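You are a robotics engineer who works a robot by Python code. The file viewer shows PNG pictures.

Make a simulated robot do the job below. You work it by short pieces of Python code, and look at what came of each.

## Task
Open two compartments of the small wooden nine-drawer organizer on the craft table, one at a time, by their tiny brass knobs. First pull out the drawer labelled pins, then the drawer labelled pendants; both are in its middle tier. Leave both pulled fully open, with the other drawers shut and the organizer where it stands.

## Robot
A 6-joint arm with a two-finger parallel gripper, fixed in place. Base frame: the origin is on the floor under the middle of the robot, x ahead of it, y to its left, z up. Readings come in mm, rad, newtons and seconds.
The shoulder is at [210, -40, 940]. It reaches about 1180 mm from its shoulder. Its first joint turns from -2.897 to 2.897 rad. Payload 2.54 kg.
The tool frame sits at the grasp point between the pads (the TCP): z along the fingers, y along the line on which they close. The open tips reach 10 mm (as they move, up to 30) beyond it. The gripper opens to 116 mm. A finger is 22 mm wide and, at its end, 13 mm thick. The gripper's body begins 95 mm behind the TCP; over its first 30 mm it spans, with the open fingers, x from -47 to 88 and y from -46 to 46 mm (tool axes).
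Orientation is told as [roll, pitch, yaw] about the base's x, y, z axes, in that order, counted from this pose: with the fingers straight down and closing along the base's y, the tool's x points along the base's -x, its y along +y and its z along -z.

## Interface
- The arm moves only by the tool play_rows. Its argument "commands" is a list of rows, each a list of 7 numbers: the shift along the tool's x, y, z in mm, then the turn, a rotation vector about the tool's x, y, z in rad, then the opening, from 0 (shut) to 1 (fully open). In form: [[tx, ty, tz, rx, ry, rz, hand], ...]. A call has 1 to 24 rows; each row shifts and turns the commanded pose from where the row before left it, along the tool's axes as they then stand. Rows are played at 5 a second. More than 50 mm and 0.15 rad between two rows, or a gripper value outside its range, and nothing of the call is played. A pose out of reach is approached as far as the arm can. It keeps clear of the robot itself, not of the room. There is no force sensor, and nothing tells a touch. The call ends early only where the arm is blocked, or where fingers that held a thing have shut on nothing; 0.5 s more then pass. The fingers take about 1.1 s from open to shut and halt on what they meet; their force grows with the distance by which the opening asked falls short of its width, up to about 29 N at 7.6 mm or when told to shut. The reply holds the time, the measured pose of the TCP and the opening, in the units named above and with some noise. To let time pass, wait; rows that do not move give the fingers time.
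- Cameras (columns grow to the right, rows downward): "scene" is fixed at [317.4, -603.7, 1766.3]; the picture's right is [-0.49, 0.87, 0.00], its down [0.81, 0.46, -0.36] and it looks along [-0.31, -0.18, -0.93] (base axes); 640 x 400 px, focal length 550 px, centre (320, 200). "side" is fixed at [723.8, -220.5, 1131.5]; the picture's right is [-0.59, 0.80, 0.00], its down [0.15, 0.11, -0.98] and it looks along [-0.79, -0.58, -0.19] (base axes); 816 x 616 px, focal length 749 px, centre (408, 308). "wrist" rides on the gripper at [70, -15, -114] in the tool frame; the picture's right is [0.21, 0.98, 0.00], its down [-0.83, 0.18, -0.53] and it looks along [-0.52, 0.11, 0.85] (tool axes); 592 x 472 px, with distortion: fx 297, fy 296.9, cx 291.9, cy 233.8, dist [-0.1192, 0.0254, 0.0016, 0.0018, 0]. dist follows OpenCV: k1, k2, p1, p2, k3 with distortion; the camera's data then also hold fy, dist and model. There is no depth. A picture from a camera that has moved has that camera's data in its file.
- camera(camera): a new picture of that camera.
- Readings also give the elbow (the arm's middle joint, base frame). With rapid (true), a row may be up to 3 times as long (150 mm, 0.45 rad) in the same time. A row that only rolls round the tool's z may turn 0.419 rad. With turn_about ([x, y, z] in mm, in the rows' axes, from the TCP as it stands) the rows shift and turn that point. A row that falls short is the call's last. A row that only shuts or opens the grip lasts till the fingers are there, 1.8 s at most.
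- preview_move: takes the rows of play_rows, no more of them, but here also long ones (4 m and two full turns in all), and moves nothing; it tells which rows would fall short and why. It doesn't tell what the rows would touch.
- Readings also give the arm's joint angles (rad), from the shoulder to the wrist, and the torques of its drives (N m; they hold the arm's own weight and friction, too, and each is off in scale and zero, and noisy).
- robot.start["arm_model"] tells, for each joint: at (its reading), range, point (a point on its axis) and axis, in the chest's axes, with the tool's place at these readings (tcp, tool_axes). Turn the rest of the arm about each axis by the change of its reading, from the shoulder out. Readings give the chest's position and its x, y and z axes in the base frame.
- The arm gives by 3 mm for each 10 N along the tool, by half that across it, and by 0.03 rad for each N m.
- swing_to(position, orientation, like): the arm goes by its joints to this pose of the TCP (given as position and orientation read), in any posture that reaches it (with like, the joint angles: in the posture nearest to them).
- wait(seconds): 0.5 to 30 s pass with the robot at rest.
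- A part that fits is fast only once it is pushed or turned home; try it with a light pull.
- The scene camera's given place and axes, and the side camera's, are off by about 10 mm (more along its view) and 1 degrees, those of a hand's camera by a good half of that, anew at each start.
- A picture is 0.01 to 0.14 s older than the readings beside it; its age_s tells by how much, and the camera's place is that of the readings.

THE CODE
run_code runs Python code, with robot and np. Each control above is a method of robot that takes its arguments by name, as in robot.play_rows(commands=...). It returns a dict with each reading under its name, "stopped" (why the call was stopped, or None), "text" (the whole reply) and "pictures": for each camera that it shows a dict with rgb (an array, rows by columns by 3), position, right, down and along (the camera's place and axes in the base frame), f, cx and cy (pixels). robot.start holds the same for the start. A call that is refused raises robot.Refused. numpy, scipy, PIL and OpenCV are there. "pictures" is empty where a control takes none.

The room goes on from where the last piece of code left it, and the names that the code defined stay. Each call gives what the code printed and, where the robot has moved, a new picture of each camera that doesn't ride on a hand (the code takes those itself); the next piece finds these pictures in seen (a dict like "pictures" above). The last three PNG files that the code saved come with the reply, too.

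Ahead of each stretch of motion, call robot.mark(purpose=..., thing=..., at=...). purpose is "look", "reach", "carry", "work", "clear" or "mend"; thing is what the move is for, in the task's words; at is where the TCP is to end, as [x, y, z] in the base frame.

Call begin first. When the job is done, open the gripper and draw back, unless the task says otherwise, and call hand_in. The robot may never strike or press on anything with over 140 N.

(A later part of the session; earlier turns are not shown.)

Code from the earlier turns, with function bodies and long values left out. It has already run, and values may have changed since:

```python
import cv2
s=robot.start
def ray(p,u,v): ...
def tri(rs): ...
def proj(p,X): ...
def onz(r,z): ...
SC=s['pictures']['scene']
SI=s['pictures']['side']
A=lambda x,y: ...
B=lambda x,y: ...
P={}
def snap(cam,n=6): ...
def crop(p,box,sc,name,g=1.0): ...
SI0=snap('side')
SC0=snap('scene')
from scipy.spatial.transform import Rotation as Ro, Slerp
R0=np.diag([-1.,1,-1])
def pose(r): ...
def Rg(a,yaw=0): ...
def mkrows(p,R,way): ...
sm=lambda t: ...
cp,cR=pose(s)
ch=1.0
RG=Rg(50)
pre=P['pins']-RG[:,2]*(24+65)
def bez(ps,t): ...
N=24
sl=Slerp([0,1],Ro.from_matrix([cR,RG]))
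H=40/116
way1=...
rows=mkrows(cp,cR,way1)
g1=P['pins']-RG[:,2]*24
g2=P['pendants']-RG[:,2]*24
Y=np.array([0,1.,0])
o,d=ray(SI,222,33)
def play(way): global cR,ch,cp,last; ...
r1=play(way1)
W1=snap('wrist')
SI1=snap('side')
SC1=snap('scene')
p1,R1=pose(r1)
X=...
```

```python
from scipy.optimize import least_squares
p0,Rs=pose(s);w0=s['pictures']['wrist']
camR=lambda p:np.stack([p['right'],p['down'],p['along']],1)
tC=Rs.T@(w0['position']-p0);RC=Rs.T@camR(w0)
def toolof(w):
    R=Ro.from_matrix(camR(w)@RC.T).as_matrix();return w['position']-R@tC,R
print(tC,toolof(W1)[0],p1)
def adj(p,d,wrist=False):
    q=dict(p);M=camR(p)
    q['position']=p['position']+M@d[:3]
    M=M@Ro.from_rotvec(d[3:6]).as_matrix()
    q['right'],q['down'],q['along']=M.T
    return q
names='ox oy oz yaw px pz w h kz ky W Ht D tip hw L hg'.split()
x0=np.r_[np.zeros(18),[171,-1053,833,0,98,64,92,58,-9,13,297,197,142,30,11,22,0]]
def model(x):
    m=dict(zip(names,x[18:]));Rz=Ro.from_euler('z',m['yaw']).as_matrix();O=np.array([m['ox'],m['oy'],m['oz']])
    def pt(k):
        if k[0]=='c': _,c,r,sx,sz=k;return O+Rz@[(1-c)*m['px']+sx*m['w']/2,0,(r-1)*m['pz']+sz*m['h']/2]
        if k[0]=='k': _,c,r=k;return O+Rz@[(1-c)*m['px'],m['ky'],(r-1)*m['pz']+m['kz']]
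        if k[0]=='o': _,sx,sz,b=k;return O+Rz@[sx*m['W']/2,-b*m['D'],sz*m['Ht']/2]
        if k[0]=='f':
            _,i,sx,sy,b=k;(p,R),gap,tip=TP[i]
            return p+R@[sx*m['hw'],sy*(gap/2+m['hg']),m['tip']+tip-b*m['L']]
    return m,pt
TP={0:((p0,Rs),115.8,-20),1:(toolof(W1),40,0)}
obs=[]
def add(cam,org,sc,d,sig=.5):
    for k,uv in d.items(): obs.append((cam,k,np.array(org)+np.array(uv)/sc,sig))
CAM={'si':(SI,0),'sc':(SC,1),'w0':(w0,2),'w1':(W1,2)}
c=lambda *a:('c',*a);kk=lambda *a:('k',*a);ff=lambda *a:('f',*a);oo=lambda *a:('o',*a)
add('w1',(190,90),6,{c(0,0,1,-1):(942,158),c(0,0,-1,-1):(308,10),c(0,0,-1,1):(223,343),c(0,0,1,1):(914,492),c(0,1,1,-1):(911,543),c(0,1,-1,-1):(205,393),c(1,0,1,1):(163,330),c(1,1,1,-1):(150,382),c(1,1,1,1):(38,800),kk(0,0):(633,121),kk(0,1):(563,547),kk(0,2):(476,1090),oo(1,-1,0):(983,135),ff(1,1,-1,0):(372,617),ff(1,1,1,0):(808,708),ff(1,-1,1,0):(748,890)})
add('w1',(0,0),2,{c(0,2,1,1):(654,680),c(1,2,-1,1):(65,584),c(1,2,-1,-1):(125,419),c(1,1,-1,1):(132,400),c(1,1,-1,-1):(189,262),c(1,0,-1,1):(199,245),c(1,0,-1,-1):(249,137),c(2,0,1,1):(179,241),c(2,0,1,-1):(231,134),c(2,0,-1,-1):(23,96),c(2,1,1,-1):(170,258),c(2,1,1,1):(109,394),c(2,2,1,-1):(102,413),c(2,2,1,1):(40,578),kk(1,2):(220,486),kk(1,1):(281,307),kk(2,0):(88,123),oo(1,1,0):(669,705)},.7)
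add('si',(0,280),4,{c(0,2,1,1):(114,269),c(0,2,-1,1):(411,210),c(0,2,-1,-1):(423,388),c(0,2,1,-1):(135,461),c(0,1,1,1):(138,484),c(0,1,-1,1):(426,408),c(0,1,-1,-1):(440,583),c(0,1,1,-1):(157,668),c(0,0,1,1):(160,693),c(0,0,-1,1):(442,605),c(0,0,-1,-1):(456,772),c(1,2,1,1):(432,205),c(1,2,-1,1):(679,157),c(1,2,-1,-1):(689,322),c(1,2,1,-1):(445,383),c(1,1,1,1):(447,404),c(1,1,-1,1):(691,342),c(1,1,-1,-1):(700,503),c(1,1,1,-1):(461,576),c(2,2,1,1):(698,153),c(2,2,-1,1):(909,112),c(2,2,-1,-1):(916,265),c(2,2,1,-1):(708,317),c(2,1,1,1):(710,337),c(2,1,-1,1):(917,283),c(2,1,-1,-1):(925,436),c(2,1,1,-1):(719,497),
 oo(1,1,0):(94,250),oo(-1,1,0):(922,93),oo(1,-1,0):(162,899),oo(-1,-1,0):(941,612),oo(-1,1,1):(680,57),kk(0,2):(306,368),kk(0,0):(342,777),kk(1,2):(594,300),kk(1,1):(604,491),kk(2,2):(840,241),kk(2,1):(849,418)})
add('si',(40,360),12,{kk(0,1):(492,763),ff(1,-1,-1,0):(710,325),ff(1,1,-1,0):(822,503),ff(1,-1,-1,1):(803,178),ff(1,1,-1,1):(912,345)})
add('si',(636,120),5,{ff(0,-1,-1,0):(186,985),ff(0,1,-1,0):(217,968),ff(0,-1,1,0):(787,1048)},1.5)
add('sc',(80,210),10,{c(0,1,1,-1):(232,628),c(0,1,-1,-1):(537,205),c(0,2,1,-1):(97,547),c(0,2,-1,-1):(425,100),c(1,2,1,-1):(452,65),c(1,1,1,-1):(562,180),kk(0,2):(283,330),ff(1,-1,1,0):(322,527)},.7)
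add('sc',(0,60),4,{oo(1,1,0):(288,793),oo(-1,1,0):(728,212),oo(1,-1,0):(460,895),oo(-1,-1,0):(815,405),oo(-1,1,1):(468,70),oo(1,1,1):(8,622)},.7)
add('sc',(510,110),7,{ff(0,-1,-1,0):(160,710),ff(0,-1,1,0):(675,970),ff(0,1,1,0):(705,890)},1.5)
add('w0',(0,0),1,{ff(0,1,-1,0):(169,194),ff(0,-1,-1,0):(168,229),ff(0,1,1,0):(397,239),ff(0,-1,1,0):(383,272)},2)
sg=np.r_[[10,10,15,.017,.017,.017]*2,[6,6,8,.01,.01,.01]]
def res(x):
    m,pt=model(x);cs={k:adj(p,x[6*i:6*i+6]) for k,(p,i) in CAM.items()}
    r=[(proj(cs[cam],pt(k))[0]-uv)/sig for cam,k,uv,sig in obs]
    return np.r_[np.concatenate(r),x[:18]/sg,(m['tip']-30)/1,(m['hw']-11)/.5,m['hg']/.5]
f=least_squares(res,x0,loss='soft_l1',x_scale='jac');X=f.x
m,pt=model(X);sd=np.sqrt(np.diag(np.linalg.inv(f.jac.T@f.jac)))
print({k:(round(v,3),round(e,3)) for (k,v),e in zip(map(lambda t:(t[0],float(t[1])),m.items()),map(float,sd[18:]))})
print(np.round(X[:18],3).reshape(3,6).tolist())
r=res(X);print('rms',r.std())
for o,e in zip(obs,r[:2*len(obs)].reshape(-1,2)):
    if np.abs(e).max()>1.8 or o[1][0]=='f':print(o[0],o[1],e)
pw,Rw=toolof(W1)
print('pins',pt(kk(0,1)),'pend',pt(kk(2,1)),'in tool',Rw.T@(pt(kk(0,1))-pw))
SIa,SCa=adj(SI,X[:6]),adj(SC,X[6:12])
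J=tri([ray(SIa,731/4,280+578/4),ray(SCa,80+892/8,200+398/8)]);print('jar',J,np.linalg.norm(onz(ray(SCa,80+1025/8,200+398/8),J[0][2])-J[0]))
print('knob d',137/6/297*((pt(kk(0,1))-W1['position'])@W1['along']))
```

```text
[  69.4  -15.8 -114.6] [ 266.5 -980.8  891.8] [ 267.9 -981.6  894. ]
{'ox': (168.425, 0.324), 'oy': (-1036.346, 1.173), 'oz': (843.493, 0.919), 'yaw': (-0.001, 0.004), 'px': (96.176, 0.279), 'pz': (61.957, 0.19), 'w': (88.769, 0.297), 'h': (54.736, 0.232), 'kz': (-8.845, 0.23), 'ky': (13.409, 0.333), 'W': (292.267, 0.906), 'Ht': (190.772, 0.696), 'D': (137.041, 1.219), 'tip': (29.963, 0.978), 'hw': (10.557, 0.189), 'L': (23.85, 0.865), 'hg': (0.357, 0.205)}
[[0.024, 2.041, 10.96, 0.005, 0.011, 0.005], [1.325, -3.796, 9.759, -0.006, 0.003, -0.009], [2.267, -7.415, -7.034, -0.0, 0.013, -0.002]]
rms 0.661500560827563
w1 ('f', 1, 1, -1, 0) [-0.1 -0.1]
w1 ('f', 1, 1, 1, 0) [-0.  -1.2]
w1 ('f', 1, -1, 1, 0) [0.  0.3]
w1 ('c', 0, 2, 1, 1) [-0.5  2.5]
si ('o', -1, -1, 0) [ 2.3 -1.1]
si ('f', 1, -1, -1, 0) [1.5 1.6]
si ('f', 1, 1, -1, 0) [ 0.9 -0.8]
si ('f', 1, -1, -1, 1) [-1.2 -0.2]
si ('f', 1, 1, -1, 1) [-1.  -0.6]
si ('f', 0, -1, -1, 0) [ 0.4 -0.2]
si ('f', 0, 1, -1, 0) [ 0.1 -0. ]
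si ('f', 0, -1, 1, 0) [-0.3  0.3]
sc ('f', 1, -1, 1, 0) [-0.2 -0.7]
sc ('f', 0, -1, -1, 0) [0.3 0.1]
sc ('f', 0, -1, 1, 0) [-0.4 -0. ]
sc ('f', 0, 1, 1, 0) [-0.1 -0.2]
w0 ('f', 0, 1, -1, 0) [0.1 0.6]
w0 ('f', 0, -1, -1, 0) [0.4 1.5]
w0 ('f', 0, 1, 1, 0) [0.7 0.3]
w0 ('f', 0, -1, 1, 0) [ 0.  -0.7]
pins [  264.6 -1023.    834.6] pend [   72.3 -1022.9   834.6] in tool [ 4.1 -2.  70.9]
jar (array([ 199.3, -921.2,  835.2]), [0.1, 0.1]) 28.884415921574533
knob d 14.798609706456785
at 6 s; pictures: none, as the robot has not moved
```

```python
KT=np.array([-4.3,0,22.5])   # wanted place of the knob in the tool frame
K1=pt(kk(0,1));K2=pt(kk(2,1))
G1=K1-RG@KT
off=cp-pw     # commanded minus actual
print(G1,off)
robot.mark(purpose='reach',thing='brass knob of the drawer labelled pins',at=[float(v) for v in G1])
tgt=G1+off-RG[:,2]*5
N=6
way=[(bez([cp,tgt-RG[:,2]*20,tgt],sm(i/N)),RG,(40-12*min(1,i/3))/116) for i in range(1,N+1)]
r2=play(way)
W2=snap('wrist');SI2=snap('side')
print(toolof(W2)[0])
crop(W2,(0,0,592,472),2,'a.png',.8)
crop(SI2,(40,360,140,450),12,'b.png',.8)
```

```text
[  264.6 -1005.3   849.1] [ 2.1 -3.1  0.4]
clock: 7.5
position: [267.7, -1003.5, 854.0]
orientation: [0.004, -0.691, -1.569]
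finger_gap: 27.9
joint angles: [1.501, 0.904, 0.0, 2.014, -0.054, 0.876, 0.086]
joint torques: [0.19, -39.24, -0.46, -17.45, -0.05, -1.36, -0.12]
elbow: [235.6, -388.7, 1214.5]
joints allow a turn about the tool's z of: [2.793, -2.967]
chest position: [210.3, -2.5, 940.2]
chest axes: [[1.0, 0.0, -0.0005], [0.0, 1.0, 0.0028], [0.0005, -0.0028, 1.0]]
stopped None cmd [  266.7 -1005.2   853.3]
[  266.4 -1004.9   852.5]
at 7 s; pictures: scene, side, a.png, b.png
```

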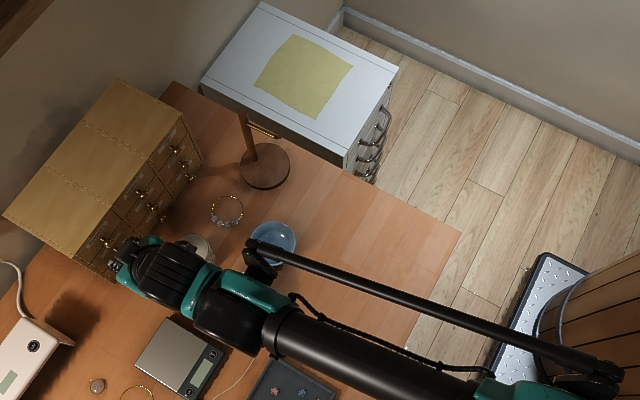

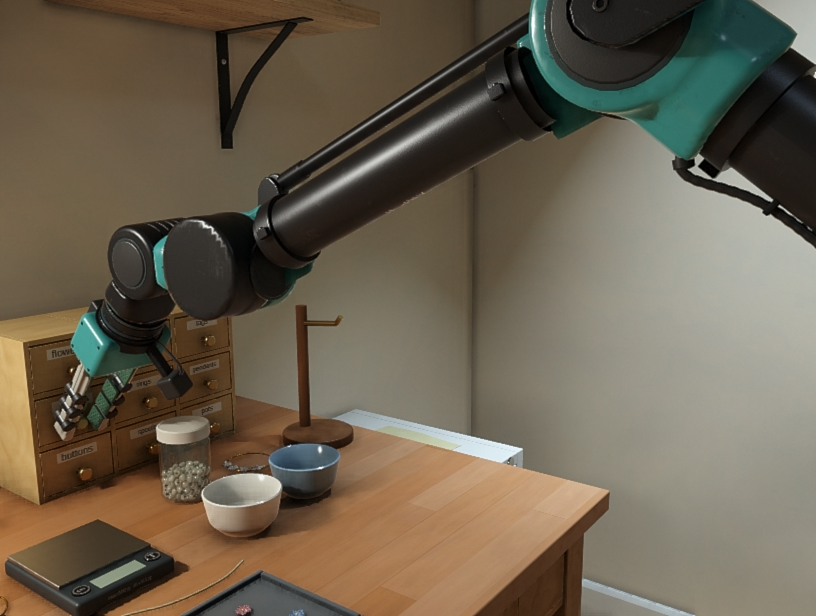

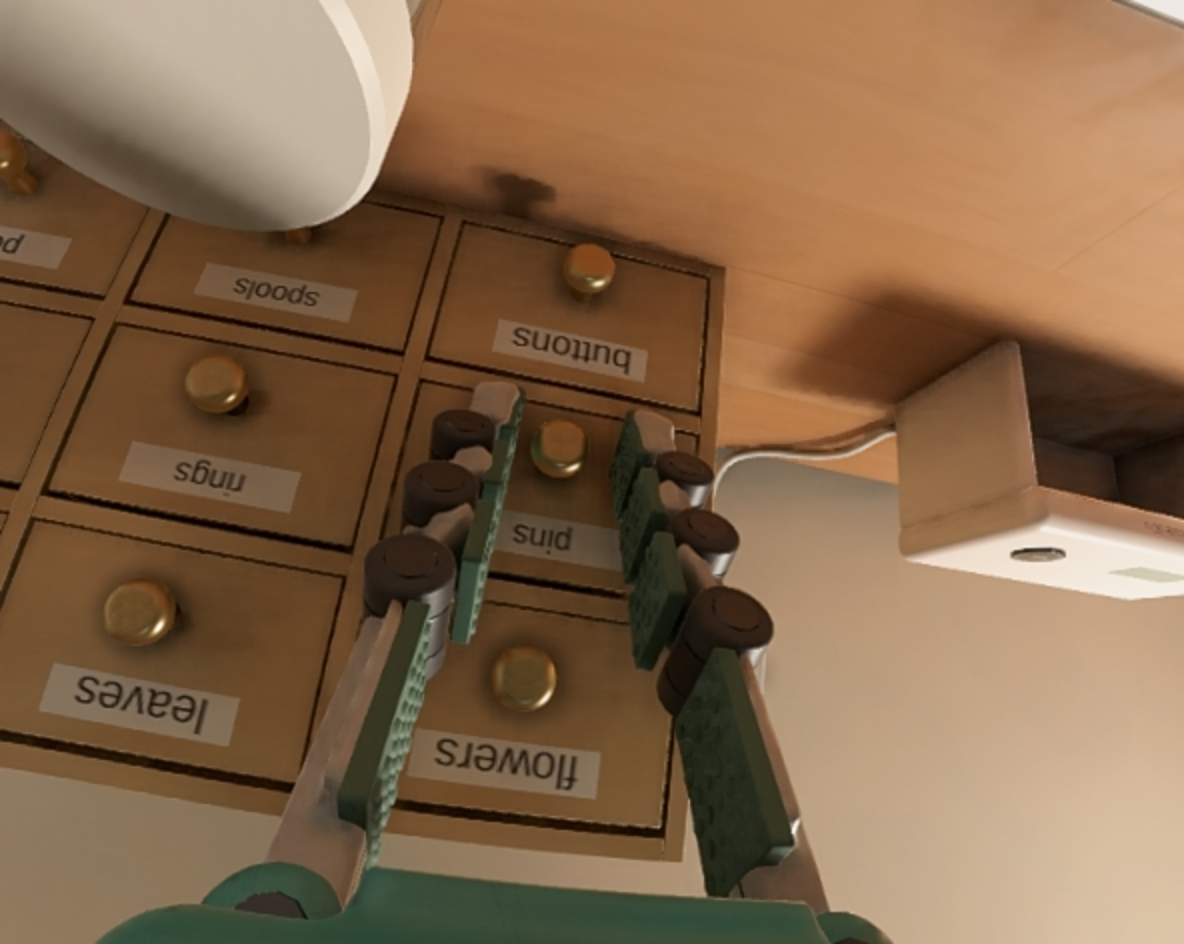

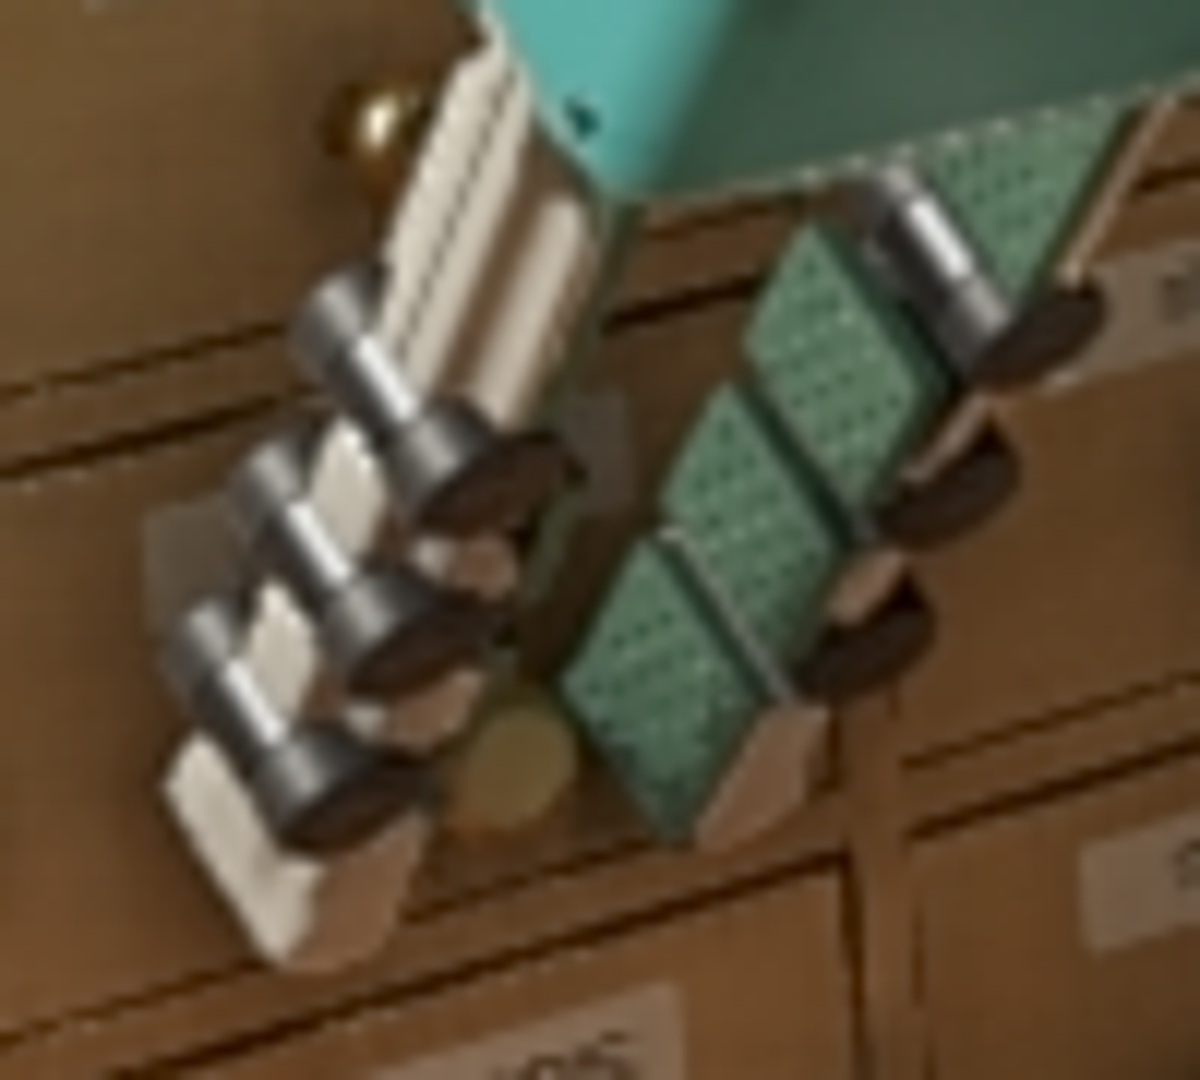

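```python
CAM['w2']=(W2,2);TP[2]=(toolof(W2),27.9,-0.3)
add('w2',(0,0),2,{c(0,0,1,-1):(709,274),c(0,0,-1,-1):(463,221),c(0,0,-1,1):(426,358),c(0,0,1,1):(699,413),c(0,1,-1,-1):(420,380),c(0,1,1,-1):(697,435),c(1,0,1,1):(404,353),c(1,0,1,-1):(442,216),c(1,0,-1,1):(127,302),c(1,1,1,-1):(397,375),c(1,1,1,1):(351,550),c(1,1,-1,1):(44,492),c(1,1,-1,-1):(116,323),c(1,2,1,-1):(345,577),c(1,2,-1,-1):(34,517),c(0,2,1,1):(663,833),c(2,1,1,-1):(95,319),c(2,1,1,1):(20,487),c(2,0,1,1):(105,298),kk(0,0):(589,268),kk(0,1):(558,448),kk(0,2):(524,679),kk(1,1):(216,383),kk(1,2):(139,613),oo(1,-1,0):(725,267),ff(2,1,1,0):(629,411),ff(2,1,-1,0):(525,391),ff(2,-1,1,0):(610,472)},.7)
add('si',(40,360),12,{ff(2,-1,-1,0):(557,682),ff(2,1,-1,0):(672,852),ff(2,-1,-1,1):(645,537),ff(2,1,-1,1):(760,705)})
TP0=dict(TP)
def fit():
    global X,m,pt,XX,SIa,SCa
    n=len(TP0)
    def res(xx):
        x=xx[:35];dl=xx[35:].reshape(-1,6)
        for i in TP0:
            (p,R),g,t=TP0[i];TP[i]=((p+dl[i,:3],Ro.from_rotvec(dl[i,3:]).as_matrix()@R),g,t)
        m,pt=model(x);cs={}
        for k,(p,i) in CAM.items():
            if k[0]=='w':
                (pp,R),_,_=TP[int(k[1:])];p=dict(p);p['position']=pp+R@tC;p['right'],p['down'],p['along']=(R@RC).T
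            cs[k]=adj(p,x[6*i:6*i+6])
        r=[(proj(cs[cam],pt(k))[0]-uv)/sig for cam,k,uv,sig in obs]
        return np.r_[np.concatenate(r),x[:18]/sg,(m['tip']-30)/1,(m['hw']-11)/.5,m['hg']/.5,(dl/[1.2,1.2,1.2,.002,.002,.002]).ravel()]
    f=least_squares(res,np.r_[X,np.zeros(6*n)],loss='soft_l1',x_scale='jac');XX=f.x;X=XX[:35];r=res(XX);m,pt=model(X)
    SIa,SCa=adj(SI,X[:6]),adj(SC,X[6:12])
    print({k:round(float(v),3) for k,v in m.items()},'rms',r.std());print(np.round(X[:18],3).reshape(3,6).tolist());print(np.round(XX[35:].reshape(-1,6),3).tolist())
fit()
(p2,R2),_,_=TP[2]
print('tool',p2,'knob',pt(kk(0,1)),'in tool',R2.T@(pt(kk(0,1))-p2),'corner clearance',pt(ff(2,-1,1,0))[1]-m['oy'])
```

```text
{'ox': 168.235, 'oy': -1037.397, 'oz': 843.076, 'yaw': -0.002, 'px': 96.276, 'pz': 62.115, 'w': 88.962, 'h': 54.716, 'kz': -8.73, 'ky': 13.569, 'W': 292.837, 'Ht': 191.098, 'D': 137.322, 'tip': 29.966, 'hw': 10.561, 'L': 23.971, 'hg': 0.427} rms 0.6398510276299846
[[-1.161, 1.681, 10.051, 0.005, 0.012, 0.005], [1.054, -4.026, 8.667, -0.006, 0.003, -0.008], [2.69, -7.181, -7.245, 0.001, 0.011, -0.001]]
[[0.114, 0.124, 0.201, 0.0, -0.0, 0.0], [-0.039, -1.024, -0.332, -0.0, -0.0, 0.001], [0.021, 0.895, 0.184, -0.0, -0.001, -0.001]]
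tool [  266.5 -1004.    852.7] knob [  264.5 -1024.    834.3] in tool [-3.6 -1.9 26.9] corner clearance 6.350247767175006
at 7 s; pictures: none, as the robot has not moved
```

```python
tgt=cp+RG@np.array([0.5,-1.9,4.8])
HG=12.2/116
r3=play([((cp+tgt)/2,RG,ch),(tgt,RG,24/116),(tgt,RG,HG)])
W3=snap('wrist');SI3=snap('side');SC3=snap('scene')
print(toolof(W3)[0])
crop(W3,(190,120,390,320),5,'a.png',.8)
crop(SI3,(40,360,140,450),10,'b.png',.8)
```

```text
clock: 9.1
position: [265.0, -1006.4, 849.5]
orientation: [-0.001, -0.696, -1.571]
finger_gap: 15.7
joint angles: [1.503, 0.913, 0.0, 2.019, -0.059, 0.874, 0.089]
joint torques: [1.77, -39.18, 0.04, -17.05, -0.41, -1.44, -0.1]
elbow: [233.1, -393.5, 1211.9]
joints allow a turn about the tool's z of: [2.793, -2.967]
chest position: [210.3, -2.5, 940.2]
chest axes: [[1.0, -0.0001, -0.0005], [0.0001, 1.0, 0.0028], [0.0005, -0.0028, 1.0]]
stopped None cmd [  264.8 -1007.9   849.3]
[  264.7 -1006.5   847.8]
at 9 s; pictures: scene, side, a.png, b.png
```

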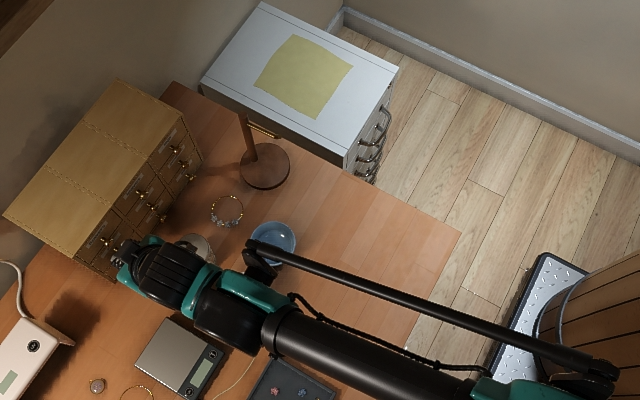

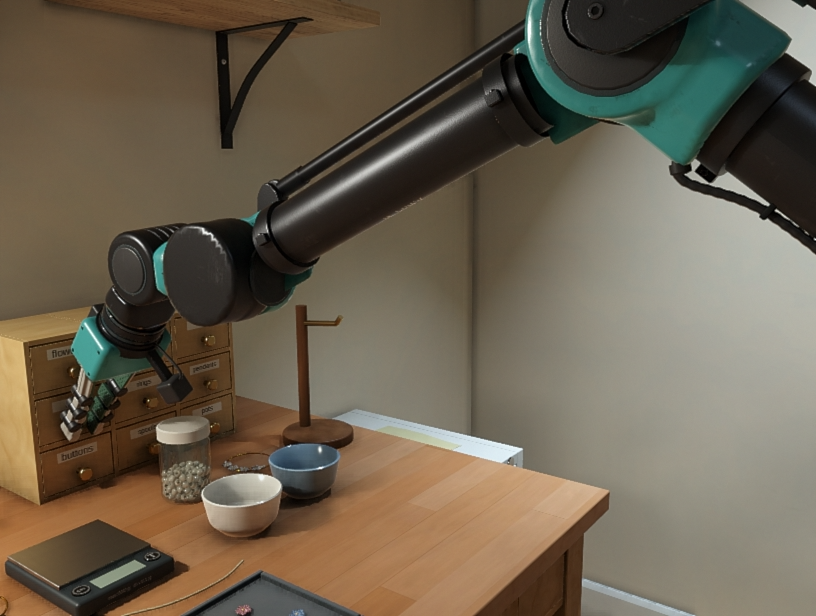

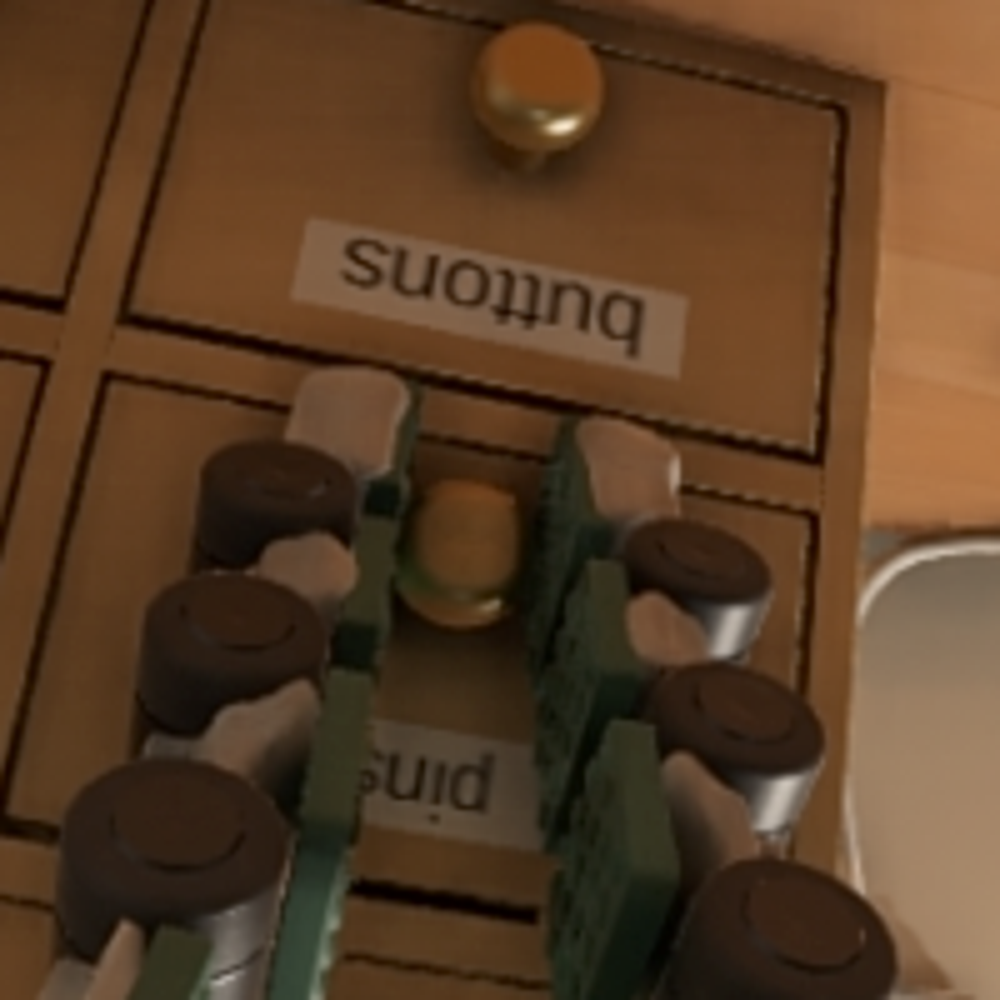

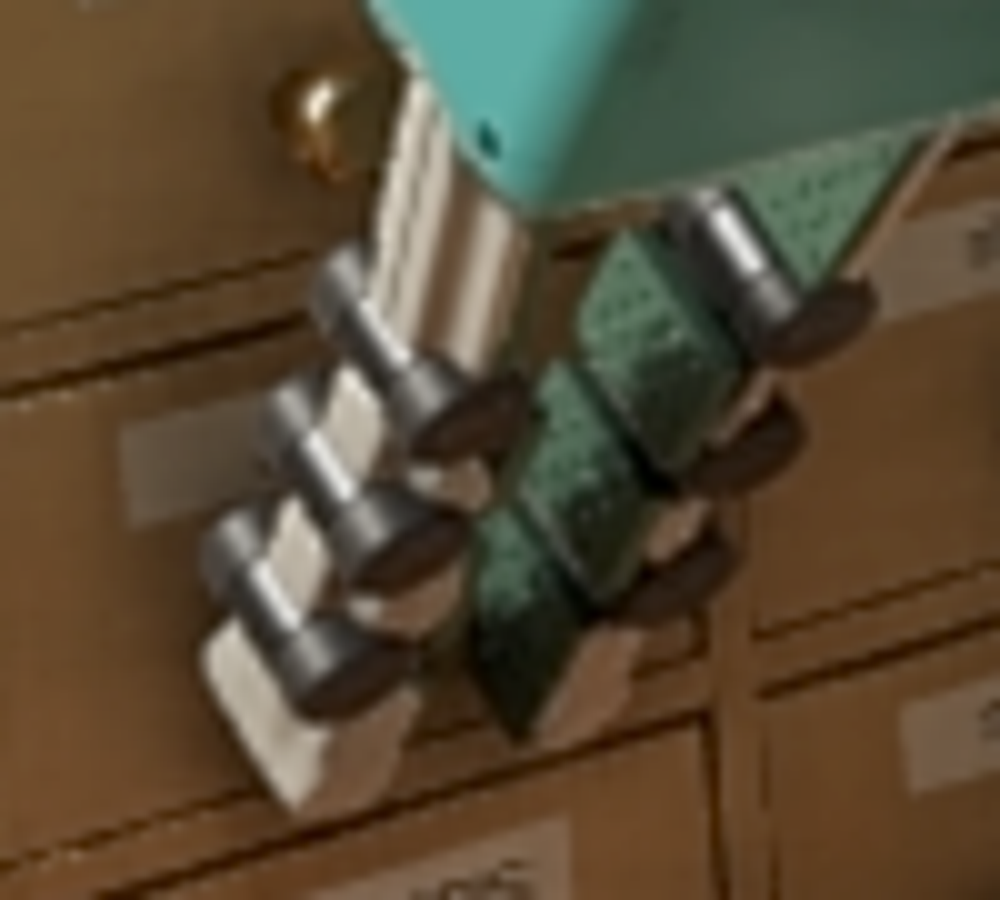

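```python
def shift(a,b,box):
    g=lambda p:cv2.GaussianBlur(p['rgbf'].mean(2).astype(np.float32),(0,0),0.8)
    x0,y0,x1,y1=box
    Wm=np.array([[1,0,x0],[0,1,y0]],np.float32)
    cc,Wm=cv2.findTransformECC(g(a)[y0:y1,x0:x1],g(b),Wm,cv2.MOTION_TRANSLATION,(3,100,1e-6),None,1)
    return [round(float(v),2) for v in (Wm[0,2]-x0,Wm[1,2]-y0,cc)]
def check():
    global Wn,SIn,SCn
    Wn=snap('wrist',4);SIn=snap('side',4);SCn=snap('scene',4)
    print('tool',toolof(Wn)[0])
    print('case side TL',shift(SI0,SIn,(5,325,40,360)),'BL',shift(SI0,SIn,(20,480,55,512)),'scene BL',shift(SC0,SCn,(1,195,35,235)),'BR',shift(SC0,SCn,(98,68,138,105)))
    print('jar',shift(SI0,SIn,(160,462,202,505)))
def pull(d,n):
    a=cp.copy()
    return play([(a+Y*d*(0.5*sm(i/n)+0.5*i/n),cR,ch) for i in range(1,n+1)])
C1=cp.copy()
robot.mark(purpose='work',thing='drawer labelled pins',at=[float(v) for v in C1+Y*90])
pull(70,9);check()
print('knob',shift(W3,Wn,(272,218,294,246)))
crop(Wn,(0,0,592,472),2,'a.png',.8)
crop(SIn,(0,290,260,520),4,'b.png',.8)
crop(SCn,(60,170,240,320),6,'c.png',.7)
```

```text
clock: 11.1
position: [265.4, -935.7, 849.8]
orientation: [-0.003, -0.699, -1.569]
finger_gap: 15.7
joint angles: [1.497, 0.77, 0.0, 2.161, -0.061, 0.873, 0.094]
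joint torques: [1.47, -35.24, 0.2, -16.2, -0.39, -1.35, 0.05]
elbow: [231.9, -348.9, 1259.4]
joints allow a turn about the tool's z of: [2.793, -2.967]
chest position: [210.3, -2.3, 940.2]
chest axes: [[1.0, 0.0, -0.0005], [0.0, 1.0, 0.0025], [0.0005, -0.0025, 1.0]]
stopped None cmd [ 264.8 -937.9  849.3]
tool [ 266.  -936.   848.7]
case side TL [0.72, -0.01, 1.0] BL [0.66, -0.07, 0.99] scene BL [0.4, 0.05, 1.0] BR [0.03, -0.18, 0.98]
jar [0.12, 0.24, 0.69]
knob [0.17, -0.09, 0.98]
at 11 s; pictures: scene, side, a.png, b.png, c.png
```

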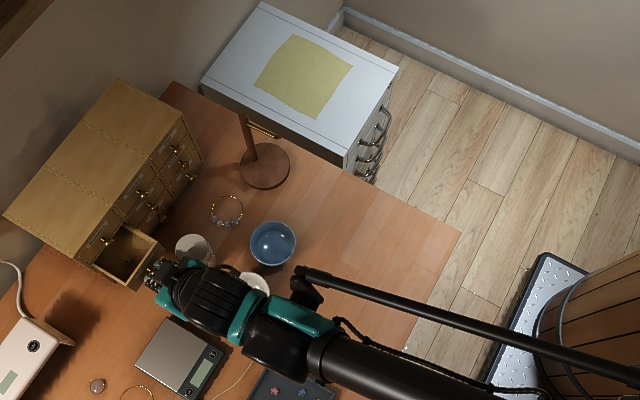

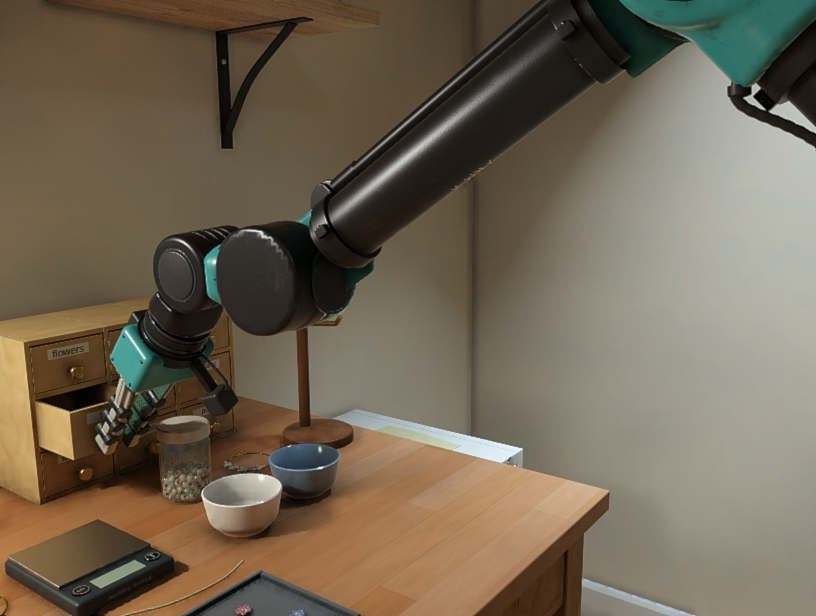

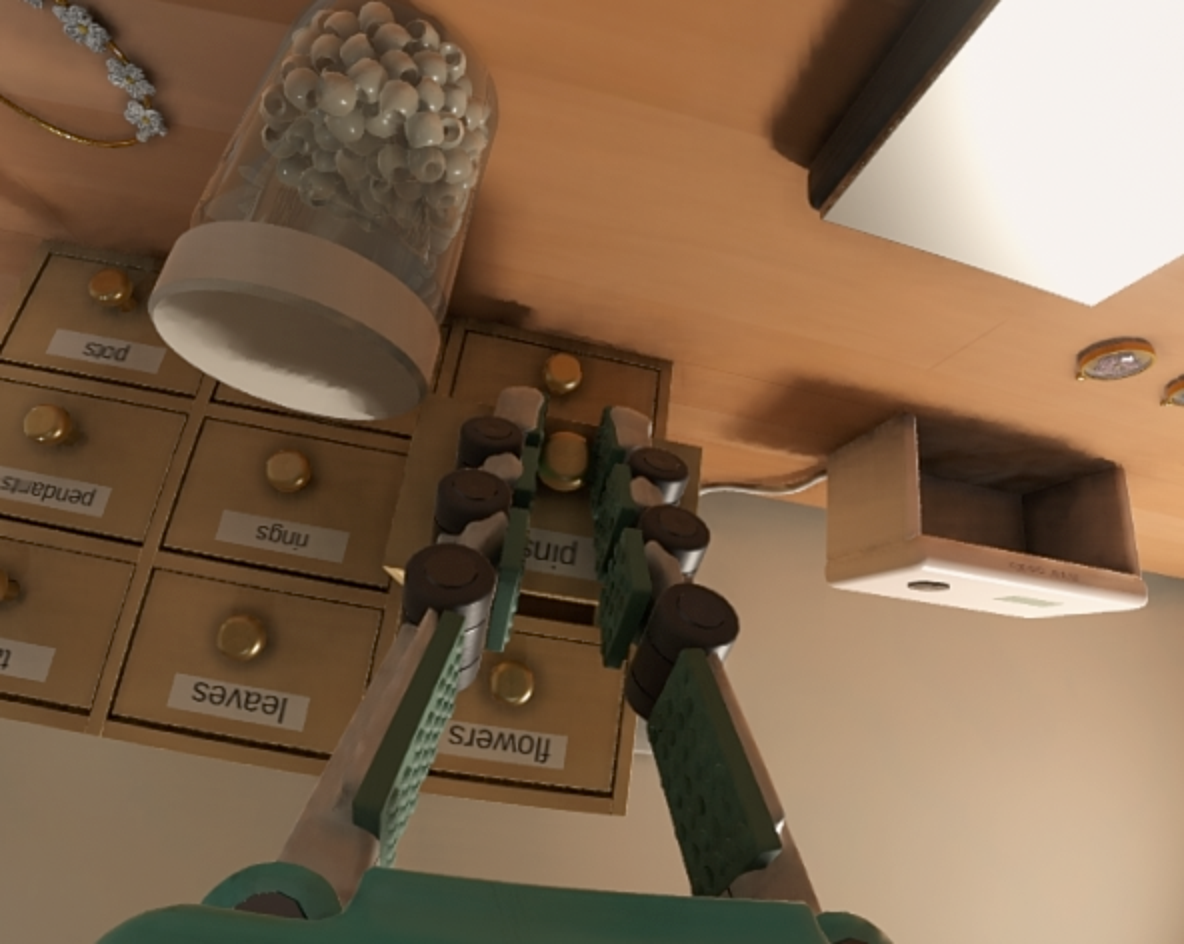

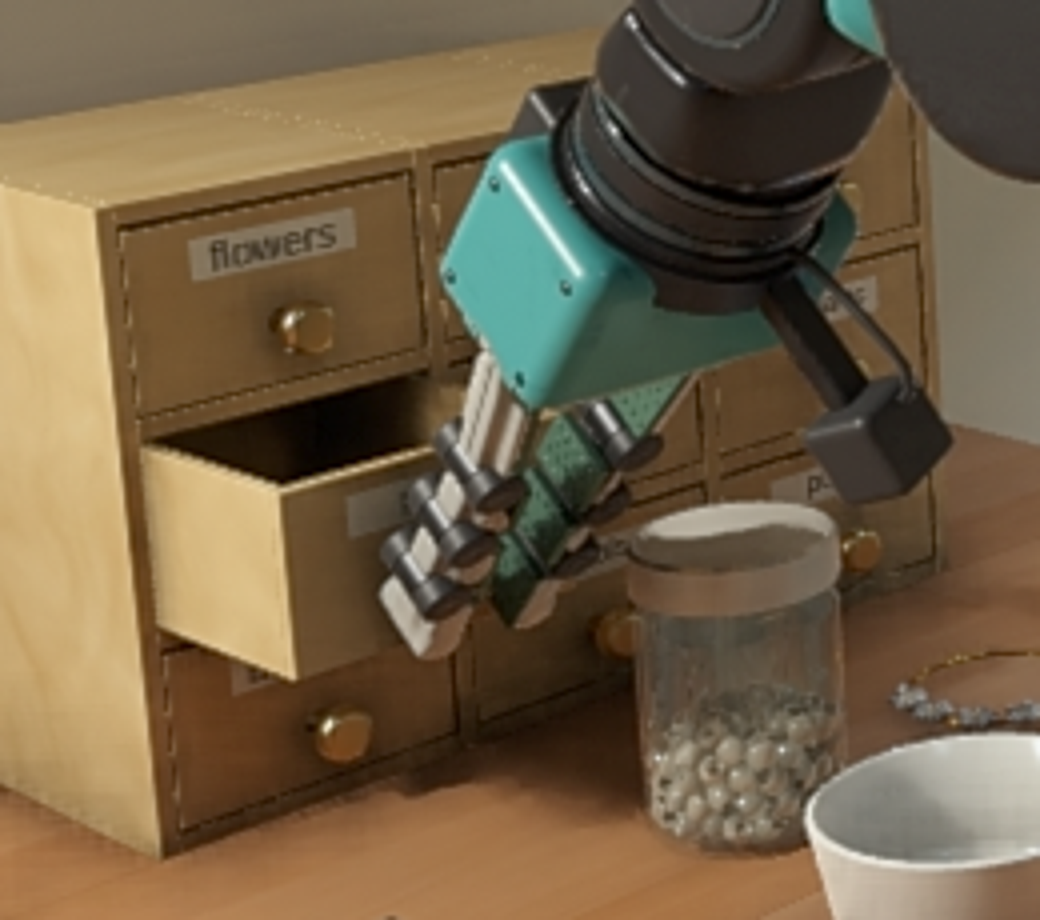

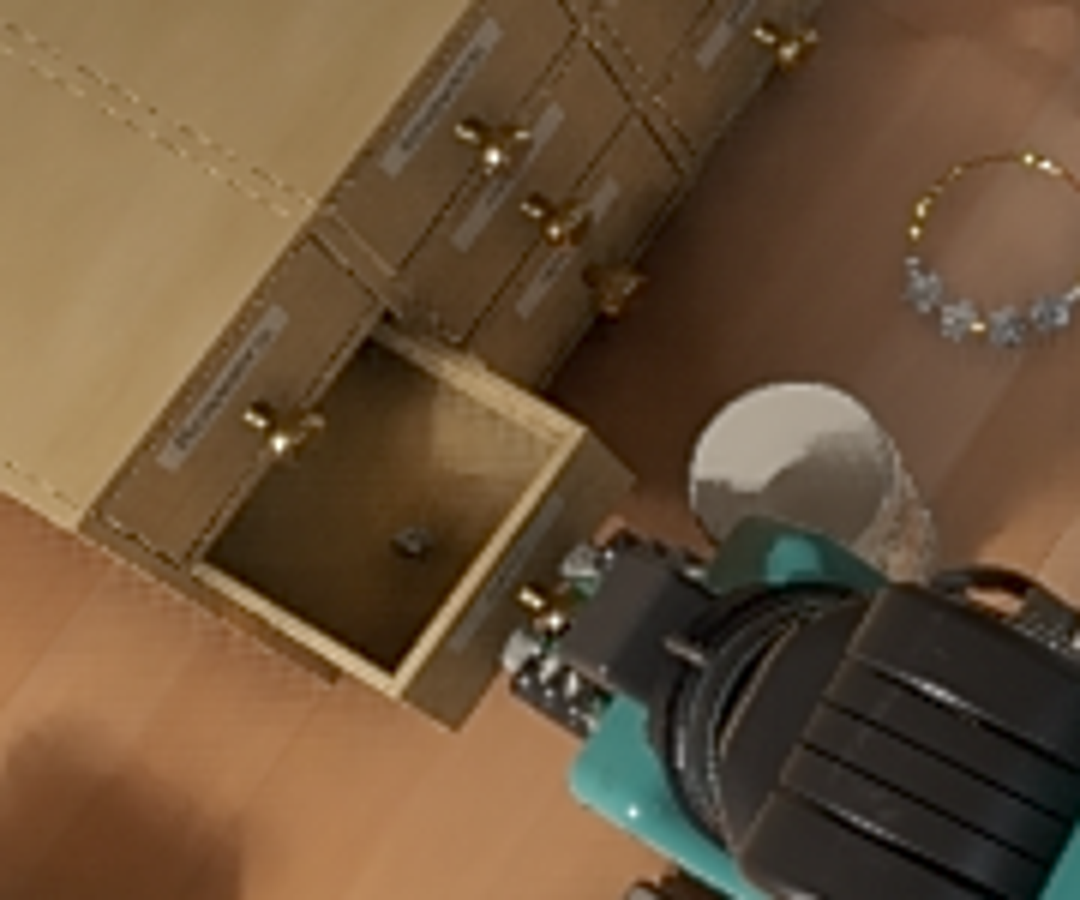

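```python
for nm,a in (('1',SI1),('2',SI2),('3',SI3),('n',SIn)):
    print(nm,shift(SI0,a,(5,325,40,360)),shift(SI0,a,(20,480,55,512)),shift(SI0,a,(222,345,242,378)))
print(shift(SC0,SC3,(1,195,35,235)),shift(SC0,SC3,(98,68,138,105)))
W4,SI4,SC4=Wn,SIn,SCn
ztop=m['oz']+m['h']/2-1
for uv in[(585,429),(400,697)]:print(onz(ray(SCa,60+uv[0]/6,170+uv[1]/6),ztop))
print(tri([ray(SCa,60+400/6,170+697/6),ray(SIa,277/4,290+490/4)]))
J=tri([ray(SIa,731/4,280+578/4),ray(SCa,80+892/8,200+398/8)]);print('jar',J)
```

```text
1 [-0.02, -0.03, 1.0] [0.0, -0.02, 1.0] [0.02, 0.06, 1.0]
2 [0.0, -0.02, 1.0] [-0.01, -0.03, 1.0] [0.01, 0.03, 1.0]
3 [0.26, -0.07, 1.0] [0.25, -0.14, 1.0] [0.03, -0.07, 1.0]
n [0.72, -0.01, 1.0] [0.66, -0.07, 0.99] [0.26, -0.41, 0.98]
[0.16, -0.03, 1.0] [-0.01, -0.13, 0.99]
[ 220.1 -967.8  869.4]
[ 306.9 -966.6  869.4]
(array([ 307.8, -966.8,  870.5]), [1.1, 1.1])
jar (array([ 199.3, -922.1,  834.9]), [0.1, 0.1])
at 11 s; pictures: none, as the robot has not moved
```

```python
for i in range(3):
    b=shift(SI0,SIn,(5,325,40,360))[0];k0=shift(W3,Wn,(272,218,294,246))
    pull(7,2);check()
    k1=shift(W3,Wn,(272,218,294,246));print('knob',k1,'pulled',cp[1]-C1[1])
    if shift(SI0,SIn,(5,325,40,360))[0]-b>0.5 or abs(k1[1]-k0[1])>0.4 or last['finger_gap']<15:break
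crop(Wn,(0,0,592,472),2,'a.png',.8)
crop(SIn,(0,290,260,520),4,'b.png',.8)
crop(SCn,(60,170,240,320),6,'c.png',.7)
```

```text
clock: 11.8
position: [263.7, -928.9, 849.1]
orientation: [-0.002, -0.697, -1.57]
finger_gap: 15.7
joint angles: [1.496, 0.757, 0.0, 2.173, -0.063, 0.874, 0.096]
joint torques: [1.54, -35.48, -0.07, -15.71, -0.37, -1.33, -0.09]
elbow: [233.9, -345.6, 1263.6]
joints allow a turn about the tool's z of: [2.793, -2.967]
chest position: [210.3, -2.3, 940.2]
chest axes: [[1.0, 0.0, -0.0005], [0.0, 1.0, 0.0025], [0.0005, -0.0025, 1.0]]
stopped None cmd [ 264.8 -930.9  849.3]
tool [ 265.5 -930.6  848.7]
case side TL [0.74, -0.02, 1.0] BL [0.63, -0.07, 0.99] scene BL [0.41, 0.05, 1.0] BR [0.05, -0.19, 0.98]
jar [0.07, 0.2, 0.64]
knob [0.22, -0.09, 0.98] pulled 77.0
clock: 12.5
position: [265.2, -922.2, 848.5]
orientation: [-0.002, -0.697, -1.57]
finger_gap: 15.7
joint angles: [1.496, 0.745, 0.0, 2.183, -0.063, 0.874, 0.098]
joint torques: [-0.33, -33.67, -0.39, -15.54, -0.07, -1.33, -0.06]
elbow: [232.6, -340.8, 1266.0]
joints allow a turn about the tool's z of: [2.793, -2.967]
chest position: [210.2, -2.2, 940.2]
chest axes: [[1.0, 0.0, -0.0005], [0.0, 1.0, 0.0025], [0.0005, -0.0025, 1.0]]
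stopped None cmd [ 264.8 -923.9  849.3]
tool [ 264.  -922.8  849.4]
case side TL [0.73, -0.0, 1.0] BL [0.63, -0.07, 0.99] scene BL [0.4, 0.08, 1.0] BR [0.01, -0.21, 0.98]
jar [0.03, 0.18, 0.6]
knob [0.21, -0.09, 0.98] pulled 84.0
clock: 13.6
position: [263.4, -915.6, 850.5]
orientation: [-0.001, -0.695, -1.571]
finger_gap: 15.7
joint angles: [1.496, 0.731, 0.0, 2.194, -0.065, 0.876, 0.098]
joint torques: [0.9, -35.64, -0.31, -16.87, -0.24, -1.91, -0.05]
elbow: [235.2, -336.0, 1269.3]
joints allow a turn about the tool's z of: [2.793, -2.967]
chest position: [210.3, -2.5, 940.2]
chest axes: [[1.0, 0.0, -0.0005], [0.0, 1.0, 0.0027], [0.0005, -0.0027, 1.0]]
stopped None cmd [ 264.8 -916.9  849.3]
tool [ 263.8 -917.2  848.2]
case side TL [0.75, -0.01, 1.0] BL [0.63, -0.07, 0.99] scene BL [0.41, 0.06, 1.0] BR [0.01, -0.16, 0.98]
jar [0.06, 0.14, 0.58]
knob [0.24, -0.13, 0.97] pulled 91.0
at 14 s; pictures: scene, side, a.png, b.png, c.png
```

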